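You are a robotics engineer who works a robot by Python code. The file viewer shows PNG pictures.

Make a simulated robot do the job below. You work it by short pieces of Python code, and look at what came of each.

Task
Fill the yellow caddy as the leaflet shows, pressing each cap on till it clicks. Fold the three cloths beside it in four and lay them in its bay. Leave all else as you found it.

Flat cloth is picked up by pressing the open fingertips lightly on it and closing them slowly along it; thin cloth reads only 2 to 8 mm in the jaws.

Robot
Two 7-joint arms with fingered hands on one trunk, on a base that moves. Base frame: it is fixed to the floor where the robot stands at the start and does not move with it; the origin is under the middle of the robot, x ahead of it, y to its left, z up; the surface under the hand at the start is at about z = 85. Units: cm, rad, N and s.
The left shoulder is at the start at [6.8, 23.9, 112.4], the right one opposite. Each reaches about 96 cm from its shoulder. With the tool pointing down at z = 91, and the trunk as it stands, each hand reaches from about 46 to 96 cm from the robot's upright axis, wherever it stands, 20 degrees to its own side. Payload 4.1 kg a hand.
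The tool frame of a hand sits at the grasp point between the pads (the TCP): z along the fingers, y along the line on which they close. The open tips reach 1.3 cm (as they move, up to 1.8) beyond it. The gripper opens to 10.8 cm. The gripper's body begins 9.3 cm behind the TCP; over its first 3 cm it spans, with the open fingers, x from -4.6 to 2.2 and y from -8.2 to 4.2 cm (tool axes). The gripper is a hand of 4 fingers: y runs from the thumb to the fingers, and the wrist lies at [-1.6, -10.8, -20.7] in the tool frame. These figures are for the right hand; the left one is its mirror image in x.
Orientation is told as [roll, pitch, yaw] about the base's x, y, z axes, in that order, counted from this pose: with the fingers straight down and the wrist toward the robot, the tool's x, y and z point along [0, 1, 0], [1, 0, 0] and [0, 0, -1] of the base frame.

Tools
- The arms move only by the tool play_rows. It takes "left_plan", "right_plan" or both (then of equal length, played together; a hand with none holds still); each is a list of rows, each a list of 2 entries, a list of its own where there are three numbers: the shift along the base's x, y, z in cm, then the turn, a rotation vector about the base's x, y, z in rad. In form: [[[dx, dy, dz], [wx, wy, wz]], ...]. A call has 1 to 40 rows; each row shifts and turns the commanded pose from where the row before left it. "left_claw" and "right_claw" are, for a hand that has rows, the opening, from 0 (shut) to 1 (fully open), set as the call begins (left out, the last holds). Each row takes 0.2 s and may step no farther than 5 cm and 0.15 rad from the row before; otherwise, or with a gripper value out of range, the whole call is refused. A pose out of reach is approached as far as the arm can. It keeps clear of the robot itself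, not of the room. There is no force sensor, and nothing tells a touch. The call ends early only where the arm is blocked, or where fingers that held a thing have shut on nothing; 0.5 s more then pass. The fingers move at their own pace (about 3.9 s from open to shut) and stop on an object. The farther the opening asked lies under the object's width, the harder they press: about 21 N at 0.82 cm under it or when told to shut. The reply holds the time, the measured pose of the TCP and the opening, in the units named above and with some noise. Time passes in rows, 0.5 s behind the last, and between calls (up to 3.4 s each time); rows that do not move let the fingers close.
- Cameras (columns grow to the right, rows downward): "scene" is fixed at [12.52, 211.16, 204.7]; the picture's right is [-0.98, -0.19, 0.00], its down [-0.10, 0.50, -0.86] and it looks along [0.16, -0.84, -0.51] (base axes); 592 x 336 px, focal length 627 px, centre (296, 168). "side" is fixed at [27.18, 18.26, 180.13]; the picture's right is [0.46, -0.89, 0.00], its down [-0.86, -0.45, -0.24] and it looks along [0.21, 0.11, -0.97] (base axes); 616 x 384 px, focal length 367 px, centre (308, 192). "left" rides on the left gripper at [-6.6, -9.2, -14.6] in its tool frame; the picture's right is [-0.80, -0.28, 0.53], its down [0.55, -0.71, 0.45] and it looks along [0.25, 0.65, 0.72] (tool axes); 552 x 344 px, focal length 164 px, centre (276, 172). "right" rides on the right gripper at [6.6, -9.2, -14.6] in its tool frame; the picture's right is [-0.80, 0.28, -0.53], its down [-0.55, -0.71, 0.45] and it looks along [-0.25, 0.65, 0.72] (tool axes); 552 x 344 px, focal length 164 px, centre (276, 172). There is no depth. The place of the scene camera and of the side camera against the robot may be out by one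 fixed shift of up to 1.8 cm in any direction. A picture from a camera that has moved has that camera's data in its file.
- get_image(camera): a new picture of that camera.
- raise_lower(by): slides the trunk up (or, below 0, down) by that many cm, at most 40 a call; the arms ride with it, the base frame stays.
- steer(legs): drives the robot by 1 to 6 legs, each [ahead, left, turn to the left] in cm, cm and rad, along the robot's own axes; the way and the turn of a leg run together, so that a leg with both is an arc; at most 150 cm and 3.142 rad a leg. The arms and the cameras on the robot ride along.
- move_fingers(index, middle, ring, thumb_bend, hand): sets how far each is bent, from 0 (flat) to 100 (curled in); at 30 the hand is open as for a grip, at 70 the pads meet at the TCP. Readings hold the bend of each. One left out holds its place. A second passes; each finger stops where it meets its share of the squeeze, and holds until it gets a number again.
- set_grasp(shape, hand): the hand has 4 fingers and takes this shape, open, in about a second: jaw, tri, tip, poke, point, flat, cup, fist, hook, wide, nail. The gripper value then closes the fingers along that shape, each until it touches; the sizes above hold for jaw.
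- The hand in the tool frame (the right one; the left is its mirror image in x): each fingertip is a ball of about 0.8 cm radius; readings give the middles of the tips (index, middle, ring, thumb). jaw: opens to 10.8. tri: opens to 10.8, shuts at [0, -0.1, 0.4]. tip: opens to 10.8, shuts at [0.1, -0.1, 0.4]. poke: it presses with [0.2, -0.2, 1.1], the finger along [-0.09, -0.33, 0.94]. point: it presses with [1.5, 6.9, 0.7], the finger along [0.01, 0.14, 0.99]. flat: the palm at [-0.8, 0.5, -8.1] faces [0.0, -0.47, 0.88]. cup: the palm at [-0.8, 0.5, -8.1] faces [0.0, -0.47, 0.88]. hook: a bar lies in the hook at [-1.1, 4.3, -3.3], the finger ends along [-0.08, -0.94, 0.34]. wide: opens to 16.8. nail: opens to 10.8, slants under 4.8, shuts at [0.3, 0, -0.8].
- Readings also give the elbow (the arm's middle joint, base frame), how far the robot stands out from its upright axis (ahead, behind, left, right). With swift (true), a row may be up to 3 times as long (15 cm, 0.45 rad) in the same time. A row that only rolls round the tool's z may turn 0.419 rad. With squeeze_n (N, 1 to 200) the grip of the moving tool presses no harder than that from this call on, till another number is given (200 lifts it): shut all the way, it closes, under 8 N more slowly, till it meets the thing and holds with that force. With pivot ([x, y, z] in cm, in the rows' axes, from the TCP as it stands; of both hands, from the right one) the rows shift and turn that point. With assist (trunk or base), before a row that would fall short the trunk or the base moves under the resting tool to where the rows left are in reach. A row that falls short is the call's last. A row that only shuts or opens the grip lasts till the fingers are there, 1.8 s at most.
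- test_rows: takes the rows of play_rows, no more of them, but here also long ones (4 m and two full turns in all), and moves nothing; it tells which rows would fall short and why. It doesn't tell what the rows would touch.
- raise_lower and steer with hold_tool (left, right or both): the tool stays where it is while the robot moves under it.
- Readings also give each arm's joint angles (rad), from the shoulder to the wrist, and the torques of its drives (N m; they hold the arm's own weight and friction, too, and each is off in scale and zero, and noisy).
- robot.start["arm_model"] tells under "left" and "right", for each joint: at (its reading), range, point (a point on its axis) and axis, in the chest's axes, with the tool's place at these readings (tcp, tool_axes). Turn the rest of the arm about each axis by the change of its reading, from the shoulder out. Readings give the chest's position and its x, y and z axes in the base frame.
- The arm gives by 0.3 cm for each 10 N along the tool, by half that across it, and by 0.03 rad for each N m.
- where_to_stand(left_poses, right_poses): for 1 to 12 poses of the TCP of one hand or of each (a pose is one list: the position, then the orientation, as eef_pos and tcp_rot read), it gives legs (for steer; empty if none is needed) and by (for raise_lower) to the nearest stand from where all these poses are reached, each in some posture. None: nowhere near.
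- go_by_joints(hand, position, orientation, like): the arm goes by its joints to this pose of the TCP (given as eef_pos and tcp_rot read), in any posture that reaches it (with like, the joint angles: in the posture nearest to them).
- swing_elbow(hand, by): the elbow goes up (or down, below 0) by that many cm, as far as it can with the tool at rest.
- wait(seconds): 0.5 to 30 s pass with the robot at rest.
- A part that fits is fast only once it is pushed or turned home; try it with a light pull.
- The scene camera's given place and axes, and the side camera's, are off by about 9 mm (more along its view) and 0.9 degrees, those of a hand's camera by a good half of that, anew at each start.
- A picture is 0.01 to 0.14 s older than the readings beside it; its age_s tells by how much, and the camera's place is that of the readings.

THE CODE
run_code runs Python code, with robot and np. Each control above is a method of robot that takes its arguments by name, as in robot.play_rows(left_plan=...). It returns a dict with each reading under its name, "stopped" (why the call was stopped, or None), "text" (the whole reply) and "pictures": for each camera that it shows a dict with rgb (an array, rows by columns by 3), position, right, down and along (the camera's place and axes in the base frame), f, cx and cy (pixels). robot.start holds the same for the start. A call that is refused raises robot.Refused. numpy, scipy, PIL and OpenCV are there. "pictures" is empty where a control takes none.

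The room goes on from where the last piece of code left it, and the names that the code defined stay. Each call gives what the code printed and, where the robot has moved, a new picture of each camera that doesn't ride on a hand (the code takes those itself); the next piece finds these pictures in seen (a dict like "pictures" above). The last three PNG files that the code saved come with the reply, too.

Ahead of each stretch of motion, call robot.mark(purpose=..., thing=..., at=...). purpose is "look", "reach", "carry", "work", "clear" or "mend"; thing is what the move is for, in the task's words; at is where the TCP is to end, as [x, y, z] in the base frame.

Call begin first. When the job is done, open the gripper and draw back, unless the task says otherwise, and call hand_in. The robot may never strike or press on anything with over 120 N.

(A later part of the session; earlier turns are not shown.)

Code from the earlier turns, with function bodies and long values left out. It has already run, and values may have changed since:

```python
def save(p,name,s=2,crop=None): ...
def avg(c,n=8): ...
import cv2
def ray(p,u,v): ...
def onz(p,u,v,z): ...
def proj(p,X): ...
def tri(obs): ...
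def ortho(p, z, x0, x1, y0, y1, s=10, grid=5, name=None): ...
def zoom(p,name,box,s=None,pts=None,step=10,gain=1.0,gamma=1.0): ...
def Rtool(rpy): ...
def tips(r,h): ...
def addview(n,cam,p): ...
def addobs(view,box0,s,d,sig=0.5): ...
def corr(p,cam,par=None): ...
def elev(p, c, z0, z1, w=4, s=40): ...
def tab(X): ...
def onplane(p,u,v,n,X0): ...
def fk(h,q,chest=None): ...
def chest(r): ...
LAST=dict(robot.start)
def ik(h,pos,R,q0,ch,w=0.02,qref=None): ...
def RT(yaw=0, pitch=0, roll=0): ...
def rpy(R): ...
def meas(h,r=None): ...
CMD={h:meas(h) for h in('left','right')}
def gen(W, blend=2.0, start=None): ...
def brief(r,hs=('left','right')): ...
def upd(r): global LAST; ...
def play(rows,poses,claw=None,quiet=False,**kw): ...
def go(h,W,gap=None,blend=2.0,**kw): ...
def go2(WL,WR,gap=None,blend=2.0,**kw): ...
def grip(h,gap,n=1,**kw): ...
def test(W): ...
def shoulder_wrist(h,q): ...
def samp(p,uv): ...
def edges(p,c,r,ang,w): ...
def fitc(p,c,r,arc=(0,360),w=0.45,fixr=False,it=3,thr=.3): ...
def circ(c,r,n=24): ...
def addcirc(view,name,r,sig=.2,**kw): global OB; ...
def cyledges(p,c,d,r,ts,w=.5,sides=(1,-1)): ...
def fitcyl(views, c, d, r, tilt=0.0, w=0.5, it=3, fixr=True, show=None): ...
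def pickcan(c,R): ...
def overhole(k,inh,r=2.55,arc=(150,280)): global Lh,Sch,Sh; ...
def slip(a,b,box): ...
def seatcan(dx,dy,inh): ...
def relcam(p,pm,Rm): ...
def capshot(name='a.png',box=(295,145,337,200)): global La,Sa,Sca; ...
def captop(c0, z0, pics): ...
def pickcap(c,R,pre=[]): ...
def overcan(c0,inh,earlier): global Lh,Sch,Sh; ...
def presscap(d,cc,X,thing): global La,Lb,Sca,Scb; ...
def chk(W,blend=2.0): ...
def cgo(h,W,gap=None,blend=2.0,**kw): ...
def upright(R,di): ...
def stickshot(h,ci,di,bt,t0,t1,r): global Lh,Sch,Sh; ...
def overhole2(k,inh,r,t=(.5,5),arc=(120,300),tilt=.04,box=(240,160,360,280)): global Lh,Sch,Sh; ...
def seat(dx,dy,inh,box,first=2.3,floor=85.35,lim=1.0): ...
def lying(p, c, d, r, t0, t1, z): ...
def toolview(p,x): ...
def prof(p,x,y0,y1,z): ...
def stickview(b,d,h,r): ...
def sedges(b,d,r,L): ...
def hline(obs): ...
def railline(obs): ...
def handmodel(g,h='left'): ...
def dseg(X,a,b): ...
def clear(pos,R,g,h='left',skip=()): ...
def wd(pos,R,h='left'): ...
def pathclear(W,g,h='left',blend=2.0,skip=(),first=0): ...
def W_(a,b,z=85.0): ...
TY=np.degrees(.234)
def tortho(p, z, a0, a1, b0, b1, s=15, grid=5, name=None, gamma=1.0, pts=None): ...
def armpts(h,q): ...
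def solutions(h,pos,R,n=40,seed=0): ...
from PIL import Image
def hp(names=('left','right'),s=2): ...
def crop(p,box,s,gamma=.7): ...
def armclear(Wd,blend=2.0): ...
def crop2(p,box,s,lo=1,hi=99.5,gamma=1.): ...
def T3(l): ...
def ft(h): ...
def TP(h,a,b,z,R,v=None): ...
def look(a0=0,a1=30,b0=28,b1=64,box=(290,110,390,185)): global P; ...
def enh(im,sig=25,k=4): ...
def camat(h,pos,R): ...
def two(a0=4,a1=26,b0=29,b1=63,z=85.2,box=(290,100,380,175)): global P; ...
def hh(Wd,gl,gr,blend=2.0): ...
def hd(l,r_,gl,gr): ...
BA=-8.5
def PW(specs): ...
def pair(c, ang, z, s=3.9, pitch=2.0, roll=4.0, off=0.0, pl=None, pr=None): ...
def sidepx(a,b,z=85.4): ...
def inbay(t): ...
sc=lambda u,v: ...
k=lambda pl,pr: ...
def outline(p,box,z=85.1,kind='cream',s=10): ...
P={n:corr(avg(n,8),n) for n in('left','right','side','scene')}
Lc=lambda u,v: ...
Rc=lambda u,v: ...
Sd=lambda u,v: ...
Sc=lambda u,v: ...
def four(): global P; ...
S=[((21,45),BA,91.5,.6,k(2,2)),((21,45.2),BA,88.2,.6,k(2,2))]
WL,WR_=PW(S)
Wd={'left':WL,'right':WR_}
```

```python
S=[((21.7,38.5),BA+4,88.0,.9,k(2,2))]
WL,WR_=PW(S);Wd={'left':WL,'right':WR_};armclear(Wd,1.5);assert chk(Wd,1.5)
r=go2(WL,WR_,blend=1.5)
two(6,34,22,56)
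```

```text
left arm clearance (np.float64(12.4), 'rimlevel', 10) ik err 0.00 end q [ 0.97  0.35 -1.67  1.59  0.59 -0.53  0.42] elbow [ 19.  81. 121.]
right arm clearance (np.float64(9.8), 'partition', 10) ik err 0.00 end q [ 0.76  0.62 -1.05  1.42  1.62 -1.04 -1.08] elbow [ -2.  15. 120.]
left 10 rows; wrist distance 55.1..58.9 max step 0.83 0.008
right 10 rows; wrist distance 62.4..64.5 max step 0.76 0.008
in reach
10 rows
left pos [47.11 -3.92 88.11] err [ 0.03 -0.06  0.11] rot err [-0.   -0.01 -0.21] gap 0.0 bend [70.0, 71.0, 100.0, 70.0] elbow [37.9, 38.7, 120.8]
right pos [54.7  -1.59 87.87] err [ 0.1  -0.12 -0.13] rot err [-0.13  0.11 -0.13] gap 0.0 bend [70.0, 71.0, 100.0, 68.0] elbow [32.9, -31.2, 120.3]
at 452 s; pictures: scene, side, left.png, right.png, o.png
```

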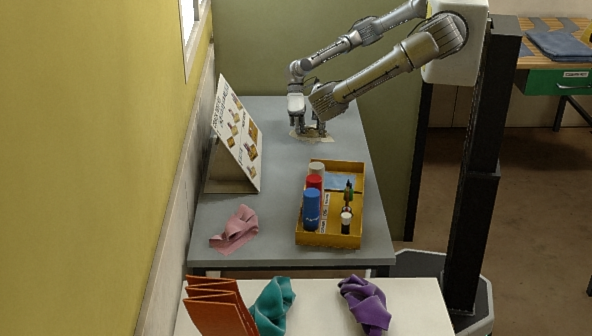

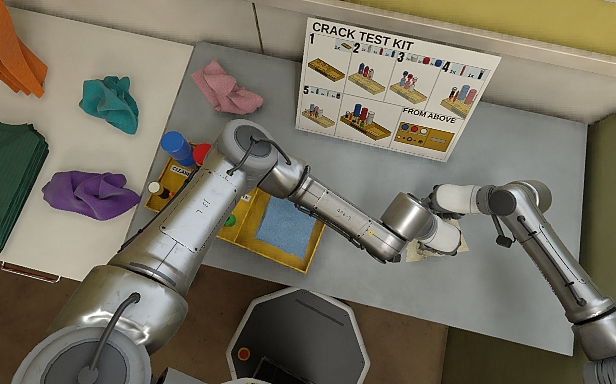

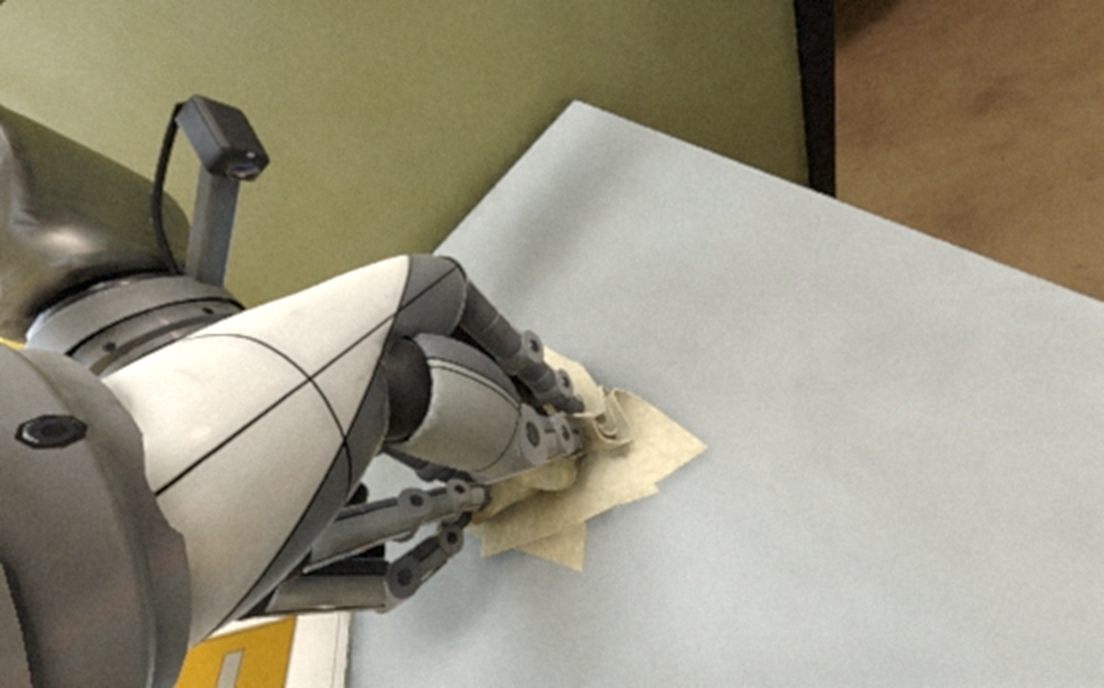

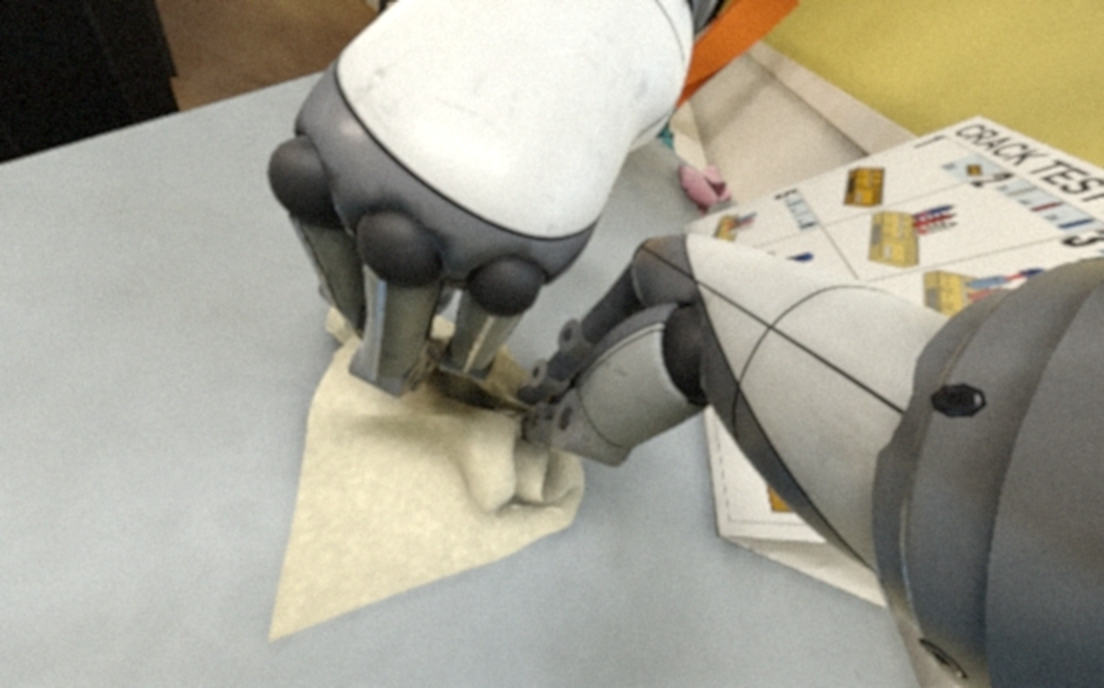

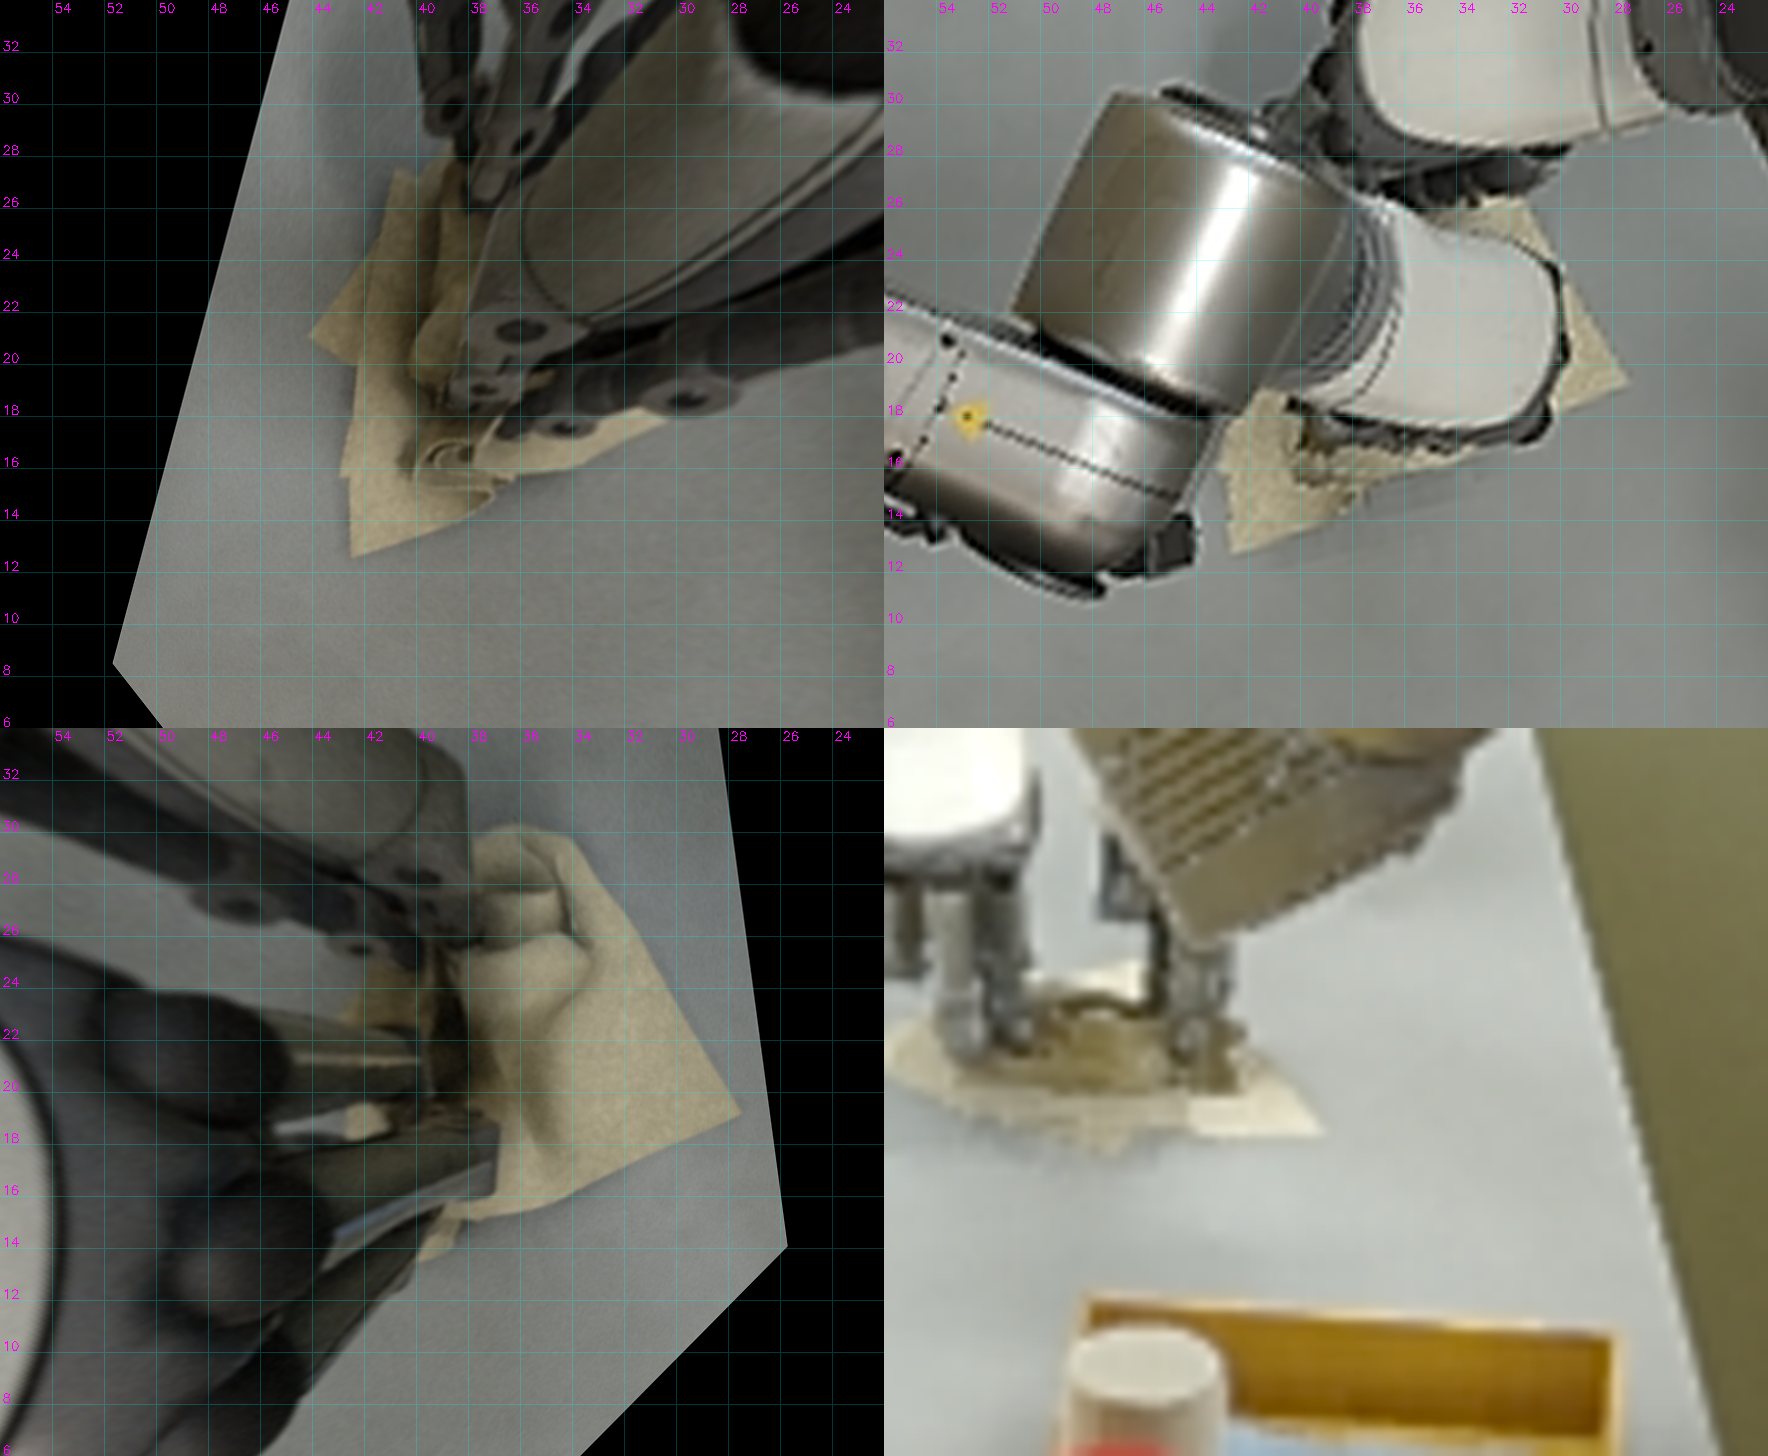

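```python
import inspect
two(6,36,22,56,85.3,(290,100,380,175))
im=np.clip(P['side']['rgb'],0,255).astype('uint8');Image.fromarray(im).resize((1232,768),Image.LANCZOS).save('side.png')
print({k:v for k,v in LAST.items() if k not in('text',)})
```

```text
tri', 'left_bend': [70.0, 71.0, 100.0, 70.0], 'left_fingertips': [[-1.02, 0.3, 0.45], [1.02, 0.13, 0.54], [2.7, -0.45, -7.04], [-0.06, -1.13, 0.39]], 'left_joint angles': [0.965, 0.349, -1.669, 1.604, 0.588, -0.546, 0.421], 'left_joint torques': [18.27, 1.22, 7.23, 4.59, -0.66, 0.91, 0.17], 'left_elbow': [37.9, 38.7, 120.8], 'right_eef_pos': [54.7, -1.59, 87.87], 'right_tcp_rot': [0.072, -0.033, 1.724], 'right_finger_gap': 0.0, 'right_shape': 'tri', 'right_bend': [70.0, 71.0, 100.0, 68.0], 'right_fingertips': [[0.98, 0.02, 0.41], [-0.94, 0.45, 0.48], [-2.76, -0.49, -7.1], [-0.03, -1.4, 0.4]], 'right_joint angles': [0.763, 0.635, -1.066, 1.435, 1.632, -1.026, -1.073], 'right_joint torques': [22.05, 8.91, 9.1, 3.65, -0.55, 0.49, -0.04], 'right_elbow': [32.9, -31.2, 120.3], 'trunk travel left (down, up)': [-92.1, 1.9], 'robot x, y, heading': [-2.16, 9.52, -0.001], 'stands out': [67.0, 29.0, 36.0, 49.0], 'chest position': [-1.72, 9.59, 141.39], 'chest axes': [[1.0, 0.0, -0.0041], [0.0, 1.0, 0.0008], [0.0041, -0.0008, 1.0]], 'pictures': {'scene': {'position': array([ 12.52, 211.16, 204.7 ]), 'right': array([-0.98, -0.19,  0.  ]), 'down': array([-0.1 ,  0.5 , -0.86]), 'along': array([ 0.16, -0.84, -0.51]), 'f': 627.0, 'cx': 296.0, 'cy': 168.0, 'age_s': 0.072, 'rgb': array([[[153, 137,  69],
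        [152, 136,  69],
        [152, 136,  67],
        ...,
        [171, 158, 131],
        [174, 161, 134],
        [175, 162, 133]],

       [[152, 136,  69],
        [152, 136,  68],
        [151, 135,  67],
        ...,
        [170, 158, 131],
        [172, 159, 132],
        [175, 160, 132]],

       [[153, 136,  68],
        [153, 137,  69],
        [153, 137,  69],
        ...,
        [170, 157, 130],
        [171, 157, 130],
        [174, 158, 131]],

       ...,

       [[140, 124,  59],
        [138, 122,  56],
        [137, 123,  57],
        ...,
        [ 98,  81,  55],
        [ 96,  80,  53],
        [ 94,  77,  49]],

       [[139, 123,  58],
        [137, 122,  56],
        [137, 122,  56],
        ...,
        [100,  83,  55],
        [ 98,  82,  54],
        [ 96,  79,  51]],

       [[138, 124,  59],
        [138, 124,  57],
        [138, 121,  56],
        ...,
        [ 97,  79,  52],
        [ 98,  79,  53],
        [ 96,  80,  51]]], shape=(336, 592, 3), dtype=uint8)}, 'right': {'position': array([ 49.44,   7.53, 127.42]), 'right': array([ 0.28, -0.8 ,  0.53]), 'down': array([-0.71, -0.55, -0.45]), 'along': array([ 0.65, -0.25, -0.72]), 'f': 164.2, 'cx': 276.0, 'cy': 172.0, 'age_s': 0.022, 'rgb': array([[[ 91,  87,  72],
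        [ 84,  77,  67],
        [ 92,  82,  70],
        ...,
        [218, 221, 226],
        [221, 225, 227],
        [219, 224, 227]],

       [[ 65,  64,  52],
        [ 77,  73,  62],
        [ 89,  82,  70],
        ...,
        [219, 220, 225],
        [218, 221, 225],
        [218, 225, 228]],

       [[ 57,  53,  42],
        [ 73,  68,  58],
        [ 88,  82,  71],
        ...,
        [218, 221, 226],
        [218, 222, 227],
        [219, 225, 231]],

       ...,

       [[ 78,  82,  80],
        [ 74,  77,  74],
        [ 74,  76,  73],
        ...,
        [ 32,  30,  23],
        [ 33,  29,  24],
        [ 37,  32,  26]],

       [[ 77,  79,  77],
        [ 75,  76,  73],
        [ 76,  78,  72],
        ...,
        [ 32,  29,  21],
        [ 35,  30,  23],
        [ 36,  31,  25]],

       [[ 80,  82,  81],
        [ 76,  76,  72],
        [ 77,  75,  67],
        ...,
        [ 33,  29,  19],
        [ 30,  27,  20],
        [ 34,  31,  22]]], shape=(344, 552, 3), dtype=uint8)}, 'left': {'position': array([ 33.09,  43.95, 126.73]), 'right': array([-0.28, -0.8 , -0.54]), 'down': array([-0.7 ,  0.55, -0.45]), 'along': array([ 0.65,  0.25, -0.72]), 'f': 164.2, 'cx': 276.0, 'cy': 172.0, 'age_s': 0.047, 'rgb': array([[[148, 131,  68],
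        [151, 132,  65],
        [152, 135,  67],
        ...,
        [159, 154, 126],
        [157, 152, 128],
        [165, 158, 134]],

       [[149, 135,  71],
        [152, 135,  71],
        [151, 134,  68],
        ...,
        [170, 162, 137],
        [167, 161, 137],
        [163, 157, 133]],

       [[159, 140,  77],
        [156, 137,  74],
        [154, 137,  73],
        ...,
        [169, 159, 135],
        [170, 159, 134],
        [161, 151, 127]],

       ...,

       [[ 45,  44,  39],
        [ 41,  43,  36],
        [ 41,  41,  35],
        ...,
        [119, 117, 112],
        [116, 114, 110],
        [114, 113, 107]],

       [[ 43,  41,  34],
        [ 41,  42,  34],
        [ 42,  42,  36],
        ...,
        [119, 116, 112],
        [115, 113, 107],
        [115, 113, 107]],

       [[ 42,  43,  35],
        [ 43,  44,  36],
        [ 43,  42,  37],
        ...,
        [121, 116, 115],
        [122, 119, 113],
        [114, 112, 106]]], shape=(344, 552, 3), dtype=uint8)}, 'side': {'position': array([ 27.18,  18.26, 180.13]), 'right': array([ 0.46, -0.89,  0.  ]), 'down': array([-0.86, -0.45, -0.24]), 'along': array([ 0.21,  0.11, -0.97]), 'f': 366.7, 'cx': 308.0, 'cy': 192.0, 'age_s': 0.039, 'rgb': array([[[141,  68,  19],
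        [135,  74,  31],
        [ 97,  58,  27],
        ...,
        [182, 167, 141],
        [182, 168, 142],
        [182, 169, 143]],

       [[151,  77,  26],
        [144,  77,  32],
        [125,  76,  40],
        ...,
        [192, 177, 146],
        [191, 177, 148],
        [189, 175, 147]],

       [[147,  73,  21],
        [144,  72,  24],
        [141,  80,  37],
        ...,
        [140, 125,  79],
        [147, 132,  90],
        [180, 166, 125]],

       ...,

       [[ 72,  55,  35],
        [ 71,  53,  33],
        [ 71,  54,  33],
        ...,
        [ 82,  81,  54],
        [ 82,  80,  55],
        [ 83,  82,  56]],

       [[ 73,  55,  35],
        [ 72,  53,  33],
        [ 71,  53,  32],
        ...,
        [ 82,  80,  54],
        [ 80,  78,  53],
        [ 79,  76,  53]],

       [[ 74,  56,  36],
        [ 74,  55,  35],
        [ 71,  53,  33],
        ...,
        [ 81,  78,  53],
        [ 93,  90,  65],
        [131, 126, 105]]], shape=(384, 616, 3), dtype=uint8)}}, 'arm_model': {'left': {'at': [-0.11222, 1.4591, 0.85748, 2.27224, 1.58685, -1.68651, 0.59394], 'range': [[-1.15192, 2.96706], [-0.40143, 2.56563], [-2.56563, 2.56563], [0.03491, 2.51327], [-2.86234, 2.86234], [-2.00713, 2.00713], [-3.00197, 3.00197]], 'point': [[6.64, 16.36, 0.08], [6.4, 23.71, 0.11], [5.89, 35.12, -1.13], [6.98, 62.07, -1.86], [14.51, 58.77, 5.48], [30.51, 51.58, 20.94], [33.85, 51.6, 16.57]], 'axis': [[0.0009, -0.9548, -0.2973], [0.994, 0.0333, -0.1038], [0.0445, -0.9932, 0.1074], [0.6865, -0.0477, -0.7256], [-0.5831, 0.56, -0.5886], [-0.4453, -0.8263, -0.3449], [-0.6076, -0.0041, 0.7942]], 'slides': [False, False, False, False, False, False, False], 'tcp': [41.48, 50.07, 0.32], 'tool_axes': [[0.001, 1.0, 0.0058], [1.0, -0.001, 0.0073], [0.0073, 0.0058, -1.0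]]}, 'right': {'at': [1.81741, 0.74368, -1.11073, 1.66278, -1.82753, 1.64131, -1.86035], 'range': [[-1.15192, 2.96706], [-0.40143, 2.56563], [-2.56563, 2.56563], [0.03491, 2.51327], [-2.86234, 2.86234], [-2.00713, 2.00713], [-3.00197, 3.00197]], 'point': [[6.64, -16.78, 0.02], [8.74, -23.34, 2.6], [18.79, -27.31, 6.5], [43.07, -33.65, 16.44], [47.82, -24.37, 20.03], [46.94, -1.06, 21.46], [50.27, -1.04, 17.09]], 'axis': [[-0.0009, -0.9559, 0.2937], [0.2471, -0.2848, -0.9262], [0.8748, -0.3456, 0.3396], [-0.4065, -0.1417, 0.9026], [0.1823, 0.9555, 0.2321], [-0.7627, 0.2864, -0.5799], [0.6061, 0.0038, -0.7954]], 'slides': [False, False, False, False, False, False, False], 'tcp': [57.87, 0.65, 0.83], 'tool_axes': [[-0.0016, 1.0, 0.0036], [1.0, 0.0016, 0.0054], [0.0054, 0.0036, -1.0]]}}, "left joints allow a turn about the tool's z of": [0.349, -1.571], 'left hand out of reach, approached as far as the arm can': 'row 10 (row 10: joint 3 at its end (1 is at the shoulder); short by 0.8 cm and 0.0 rad)', "right joints allow a turn about the tool's z of": [1.396, -2.269]}
at 452 s; pictures: right.png, o.png, side.png
```

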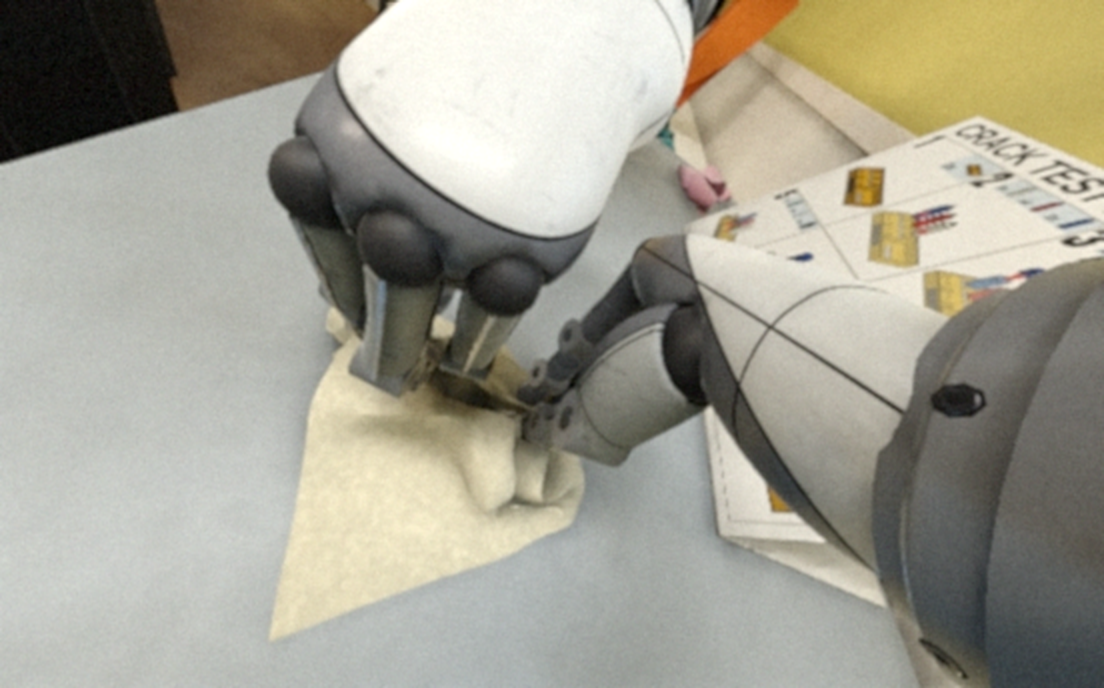

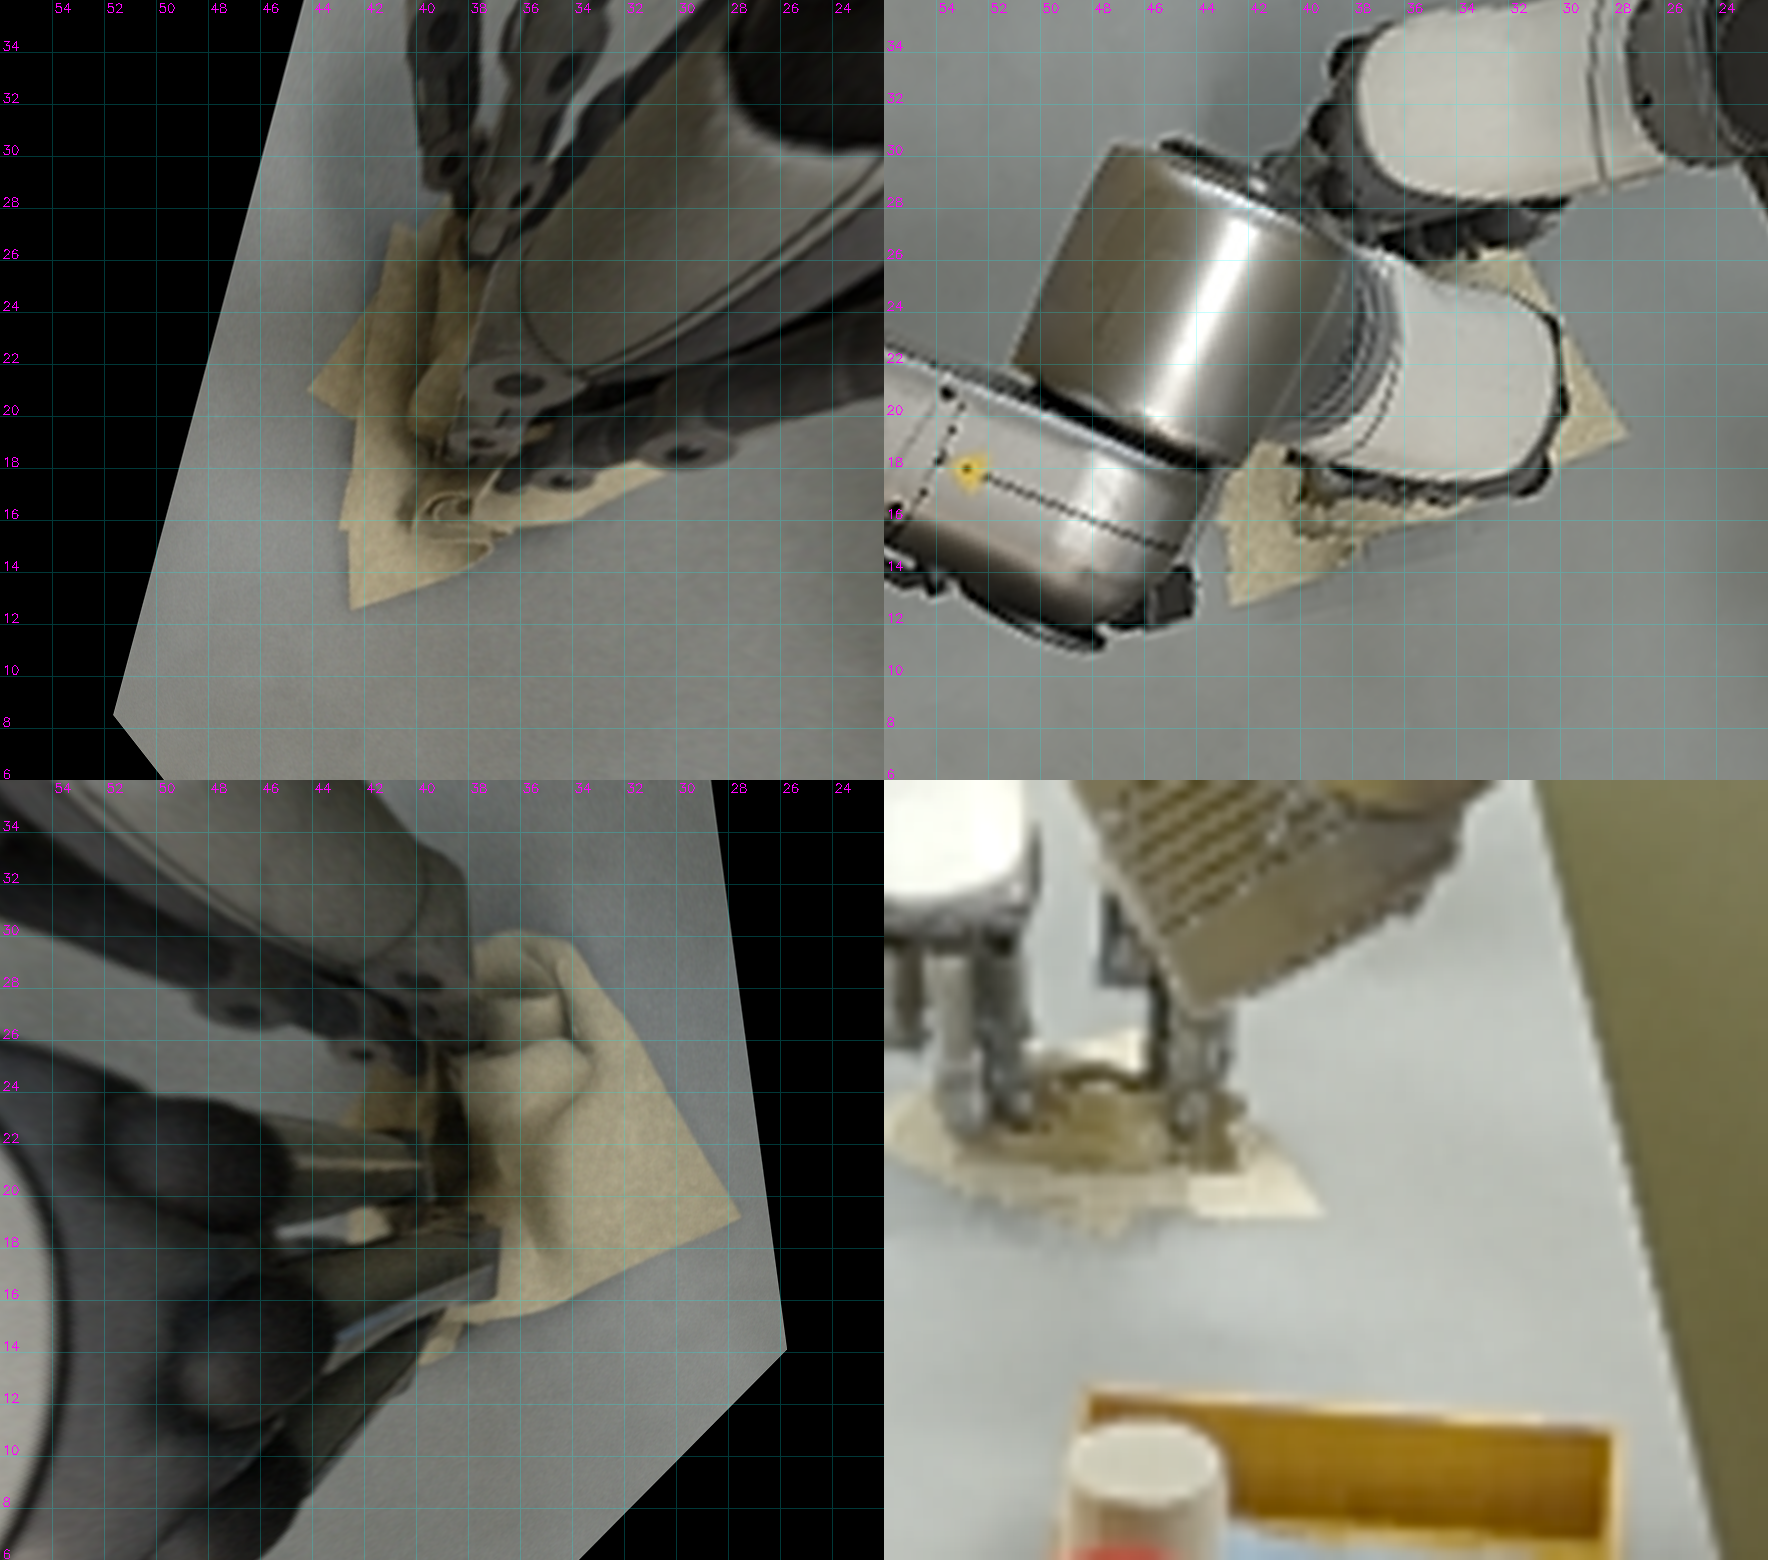

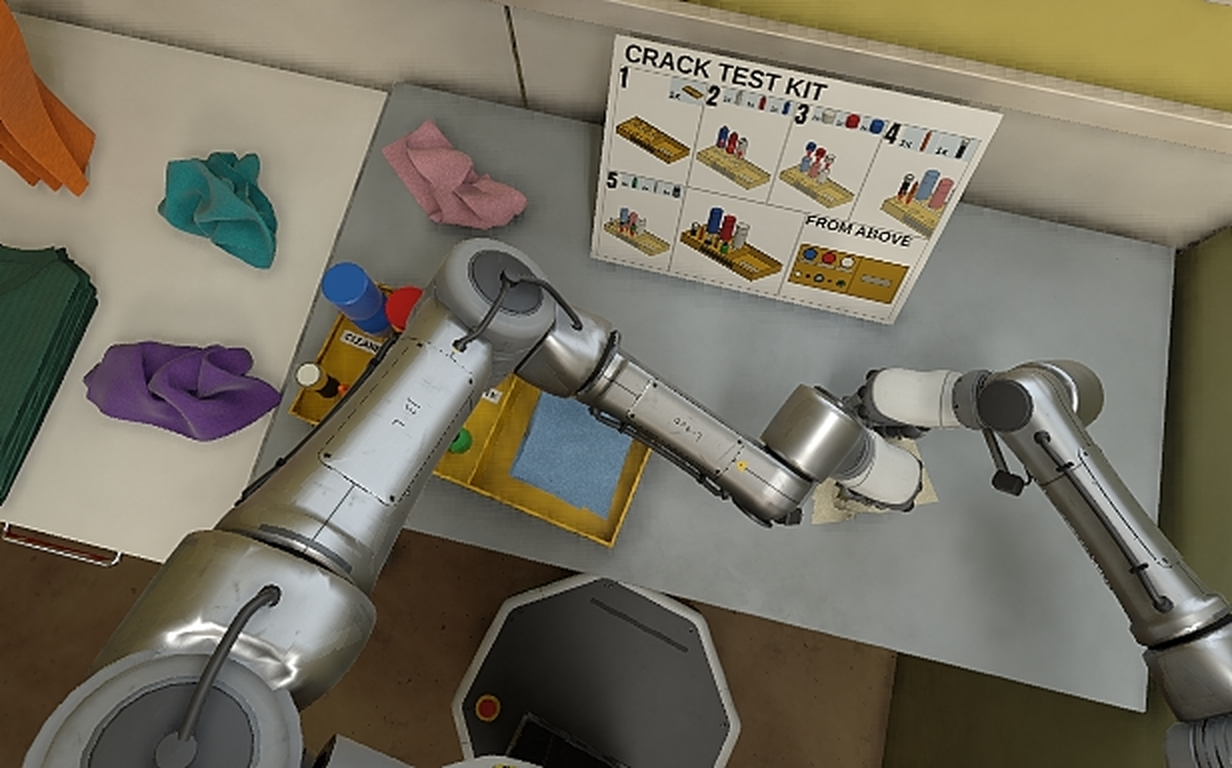

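```python
P['left']=corr(avg('left',8),'left')
Image.fromarray(np.hstack([cv2.resize(crop2(P['left'],(230,170,370,320),7,2,99.5),(980,1050)),cv2.resize(tortho(P['left'],85.15,10,25,33,47,70,1,gamma=.7),(980,1050))])).save('o.png')
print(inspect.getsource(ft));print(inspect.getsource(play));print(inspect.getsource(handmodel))
for h in('left','right'): print(h,tab(CMD[h][0]).round(2),tab(np.array(LAST[h+'_elbow'])).round(1),tab(tips(LAST,h)).round(2).tolist())
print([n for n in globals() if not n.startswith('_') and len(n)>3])
```

```text
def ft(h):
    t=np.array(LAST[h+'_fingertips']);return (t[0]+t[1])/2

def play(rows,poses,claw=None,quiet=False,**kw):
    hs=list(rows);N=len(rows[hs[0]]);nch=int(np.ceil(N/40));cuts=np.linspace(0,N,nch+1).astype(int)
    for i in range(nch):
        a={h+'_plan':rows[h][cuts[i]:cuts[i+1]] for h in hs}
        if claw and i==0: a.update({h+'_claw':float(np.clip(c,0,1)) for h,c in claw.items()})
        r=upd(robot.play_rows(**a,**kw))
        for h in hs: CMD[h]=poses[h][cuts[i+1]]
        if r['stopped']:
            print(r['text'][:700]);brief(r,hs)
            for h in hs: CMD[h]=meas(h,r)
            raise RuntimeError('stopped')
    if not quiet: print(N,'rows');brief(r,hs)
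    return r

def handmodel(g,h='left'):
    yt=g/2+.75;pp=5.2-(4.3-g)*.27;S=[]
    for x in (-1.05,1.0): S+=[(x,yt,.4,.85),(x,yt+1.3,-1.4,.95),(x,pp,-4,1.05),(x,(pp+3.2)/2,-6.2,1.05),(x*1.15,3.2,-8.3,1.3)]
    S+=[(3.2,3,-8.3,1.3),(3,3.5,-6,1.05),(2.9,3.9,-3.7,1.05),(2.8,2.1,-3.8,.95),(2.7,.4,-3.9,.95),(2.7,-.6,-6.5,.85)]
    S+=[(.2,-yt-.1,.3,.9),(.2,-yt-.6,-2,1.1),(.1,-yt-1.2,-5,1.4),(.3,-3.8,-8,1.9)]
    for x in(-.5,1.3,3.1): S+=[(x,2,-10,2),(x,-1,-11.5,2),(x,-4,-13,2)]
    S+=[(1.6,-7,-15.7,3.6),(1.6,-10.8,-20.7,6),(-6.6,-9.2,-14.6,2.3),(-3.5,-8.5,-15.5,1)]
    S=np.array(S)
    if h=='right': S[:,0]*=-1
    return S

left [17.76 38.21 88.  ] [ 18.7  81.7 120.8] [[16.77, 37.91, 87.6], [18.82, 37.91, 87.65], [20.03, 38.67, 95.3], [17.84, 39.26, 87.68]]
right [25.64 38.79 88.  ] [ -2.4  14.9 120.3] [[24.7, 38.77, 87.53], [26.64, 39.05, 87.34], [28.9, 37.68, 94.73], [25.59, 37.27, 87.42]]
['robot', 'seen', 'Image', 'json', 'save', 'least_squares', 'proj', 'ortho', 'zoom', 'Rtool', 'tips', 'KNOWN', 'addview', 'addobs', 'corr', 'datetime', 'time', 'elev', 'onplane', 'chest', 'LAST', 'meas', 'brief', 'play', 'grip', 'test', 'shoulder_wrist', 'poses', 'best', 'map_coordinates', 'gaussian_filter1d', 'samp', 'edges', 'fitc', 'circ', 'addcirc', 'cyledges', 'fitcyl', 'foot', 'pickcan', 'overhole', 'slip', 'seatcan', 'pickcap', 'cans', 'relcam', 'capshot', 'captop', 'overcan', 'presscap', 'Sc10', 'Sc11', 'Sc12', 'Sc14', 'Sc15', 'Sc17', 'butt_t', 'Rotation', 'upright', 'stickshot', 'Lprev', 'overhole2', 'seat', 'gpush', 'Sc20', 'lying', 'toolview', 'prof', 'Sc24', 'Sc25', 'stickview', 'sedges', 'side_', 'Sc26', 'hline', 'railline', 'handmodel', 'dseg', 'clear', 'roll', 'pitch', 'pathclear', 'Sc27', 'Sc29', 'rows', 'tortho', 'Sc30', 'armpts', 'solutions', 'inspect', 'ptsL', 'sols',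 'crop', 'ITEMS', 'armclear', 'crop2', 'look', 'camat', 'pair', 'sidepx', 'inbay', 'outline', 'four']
at 452 s; pictures: o.png
```

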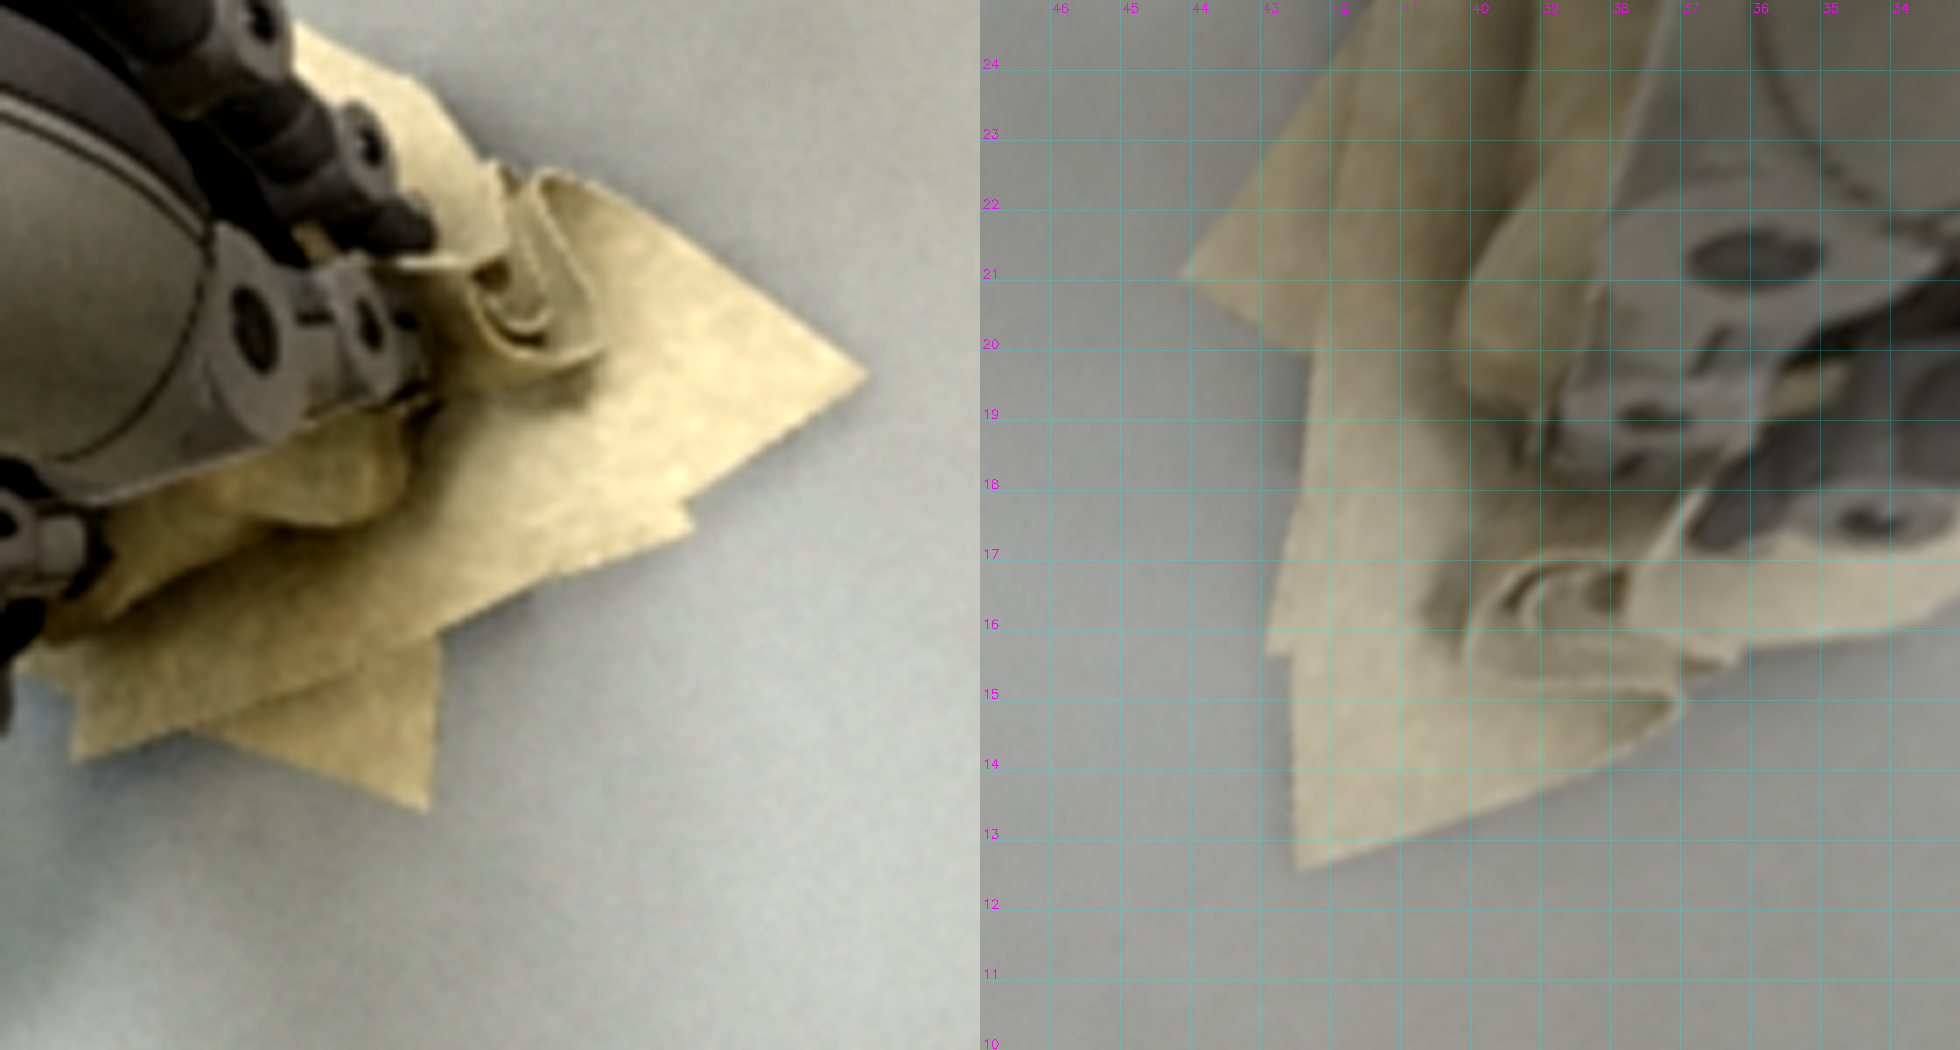

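```python
l0,r0=pair((21.7,37.6),-4.5,88.6,off=.6,pitch=2,roll=4)
l1,r1=pair((21.7,37.6),-4.5,94.5,off=.6,pitch=2,roll=2,s=4.6)
WL=[(l1[0],l1[1],1.8),(W_(15.5,43,96),RT(TY-50,1,0),3,.14),(W_(15.0,42,93),RT(TY,.9,0),3,.14)]
WR2=[(r1[0],r1[1],1.8),(W_(28,32,97),RT(TY+60,1,0),3,.14),(W_(27,29,97),RT(TY+40,.9,0),3,.14)]
Wd={'left':WL,'right':WR2}
chk(Wd);armclear(Wd);hh(Wd,3.5,3.5)
for h in Wd: print(h,np.array(LAST[h+'_joint angles']))
print(hd((W_(15.9,41.3,86),RT(TY,.9,0)),WR2[-1][:2],3.5,3.5))
```

```text
left 18 rows; wrist distance 47.6..58.9 max step 1.73 0.135
right 18 rows; wrist distance 54.5..64.5 max step 1.74 0.078
in reach
left arm clearance (np.float64(7.0), 'hDev', 12) ik err 0.00 end q [ 0.52  0.05 -1.34  1.68 -0.16 -1.79  1.66] elbow [  4.  77. 108.]
right arm clearance (np.float64(1.9), 'partition', 18) ik err 0.00 end q [ 0.57  0.9  -0.9   1.85  1.01 -0.83 -0.02] elbow [-12.   7. 122.]
hand to hand (2.0, 0)
left [ 0.96  0.35 -1.67  1.6   0.59 -0.55  0.42]
right [ 0.76  0.64 -1.07  1.44  1.63 -1.03 -1.07]
10.73
at 452 s; pictures: scene, side
```

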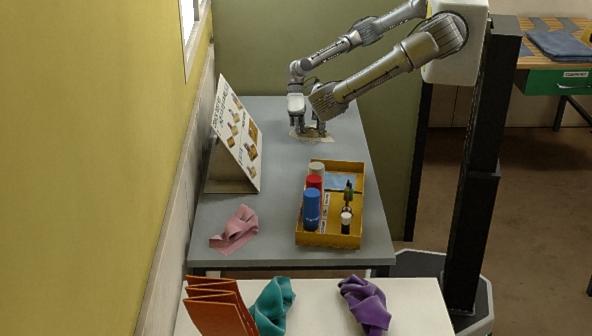

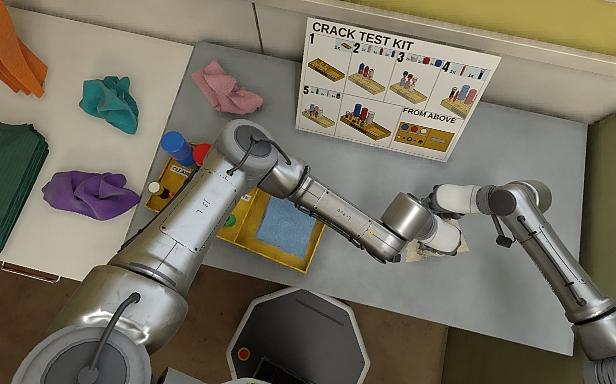

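```python
WR2=[(r1[0],r1[1],1.8),(W_(28.5,35,97),RT(TY+68,1,0),3,.14),(W_(28.5,33,97),RT(TY+55,.9,0),3,.14)]
Wd={'left':WL,'right':WR2}
ok=chk(Wd);armclear(Wd);hh(Wd,3.5,3.5);print(hd((W_(15.9,41.3,86),RT(TY,.9,0)),WR2[-1][:2],3.5,3.5))
if ok:
    robot.mark(purpose='mend',thing='cream cloth',at=WL[-1][0].tolist())
    grip(['left','right'],3.6,1)
    go2(WL,WR2)
    two(6,36,22,56,85.2,(290,100,380,175))
```

```text
left 18 rows; wrist distance 47.6..58.9 max step 1.73 0.135
right 18 rows; wrist distance 57.1..64.5 max step 1.74 0.054
in reach
left arm clearance (np.float64(7.0), 'hDev', 12) ik err 0.00 end q [ 0.52  0.05 -1.34  1.68 -0.16 -1.79  1.66] elbow [  4.  77. 108.]
right arm clearance (np.float64(3.3), 'partition', 18) ik err 0.00 end q [ 0.7   0.85 -0.98  1.77  1.25 -0.85 -0.33] elbow [ -7.   8. 123.]
hand to hand (2.0, 0)
9.12
1 rows
left pos [47.1  -3.91 88.09] err [ 0.02 -0.05  0.09] rot err [-0.   -0.01 -0.09] gap 3.63 bend [56.0, 57.0, 95.0, 56.0] elbow [37.8, 38.7, 120.8]
right pos [54.72 -1.58 87.85] err [ 0.12 -0.11 -0.15] rot err [-0.13  0.11 -0.13] gap 3.63 bend [57.0, 56.0, 95.0, 56.0] elbow [32.9, -31.2, 120.3]
18 rows
left pos [43.57 -0.91 93.03] err [ 0.06 -0.09  0.03] rot err [ 0.04 -0.18 -0.11] gap 3.63 bend [56.0, 57.0, 95.0, 56.0] elbow [24.5, 30.7, 108.4]
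right pos [58.89 -6.58 96.87] err [ 0.16 -0.14 -0.13] rot err [-0.09  0.04  0.12] gap 3.63 bend [57.0, 56.0, 95.0, 56.0] elbow [29.5, -38.5, 123.8]
at 458 s; pictures: scene, side, left.png, right.png, o.png
```

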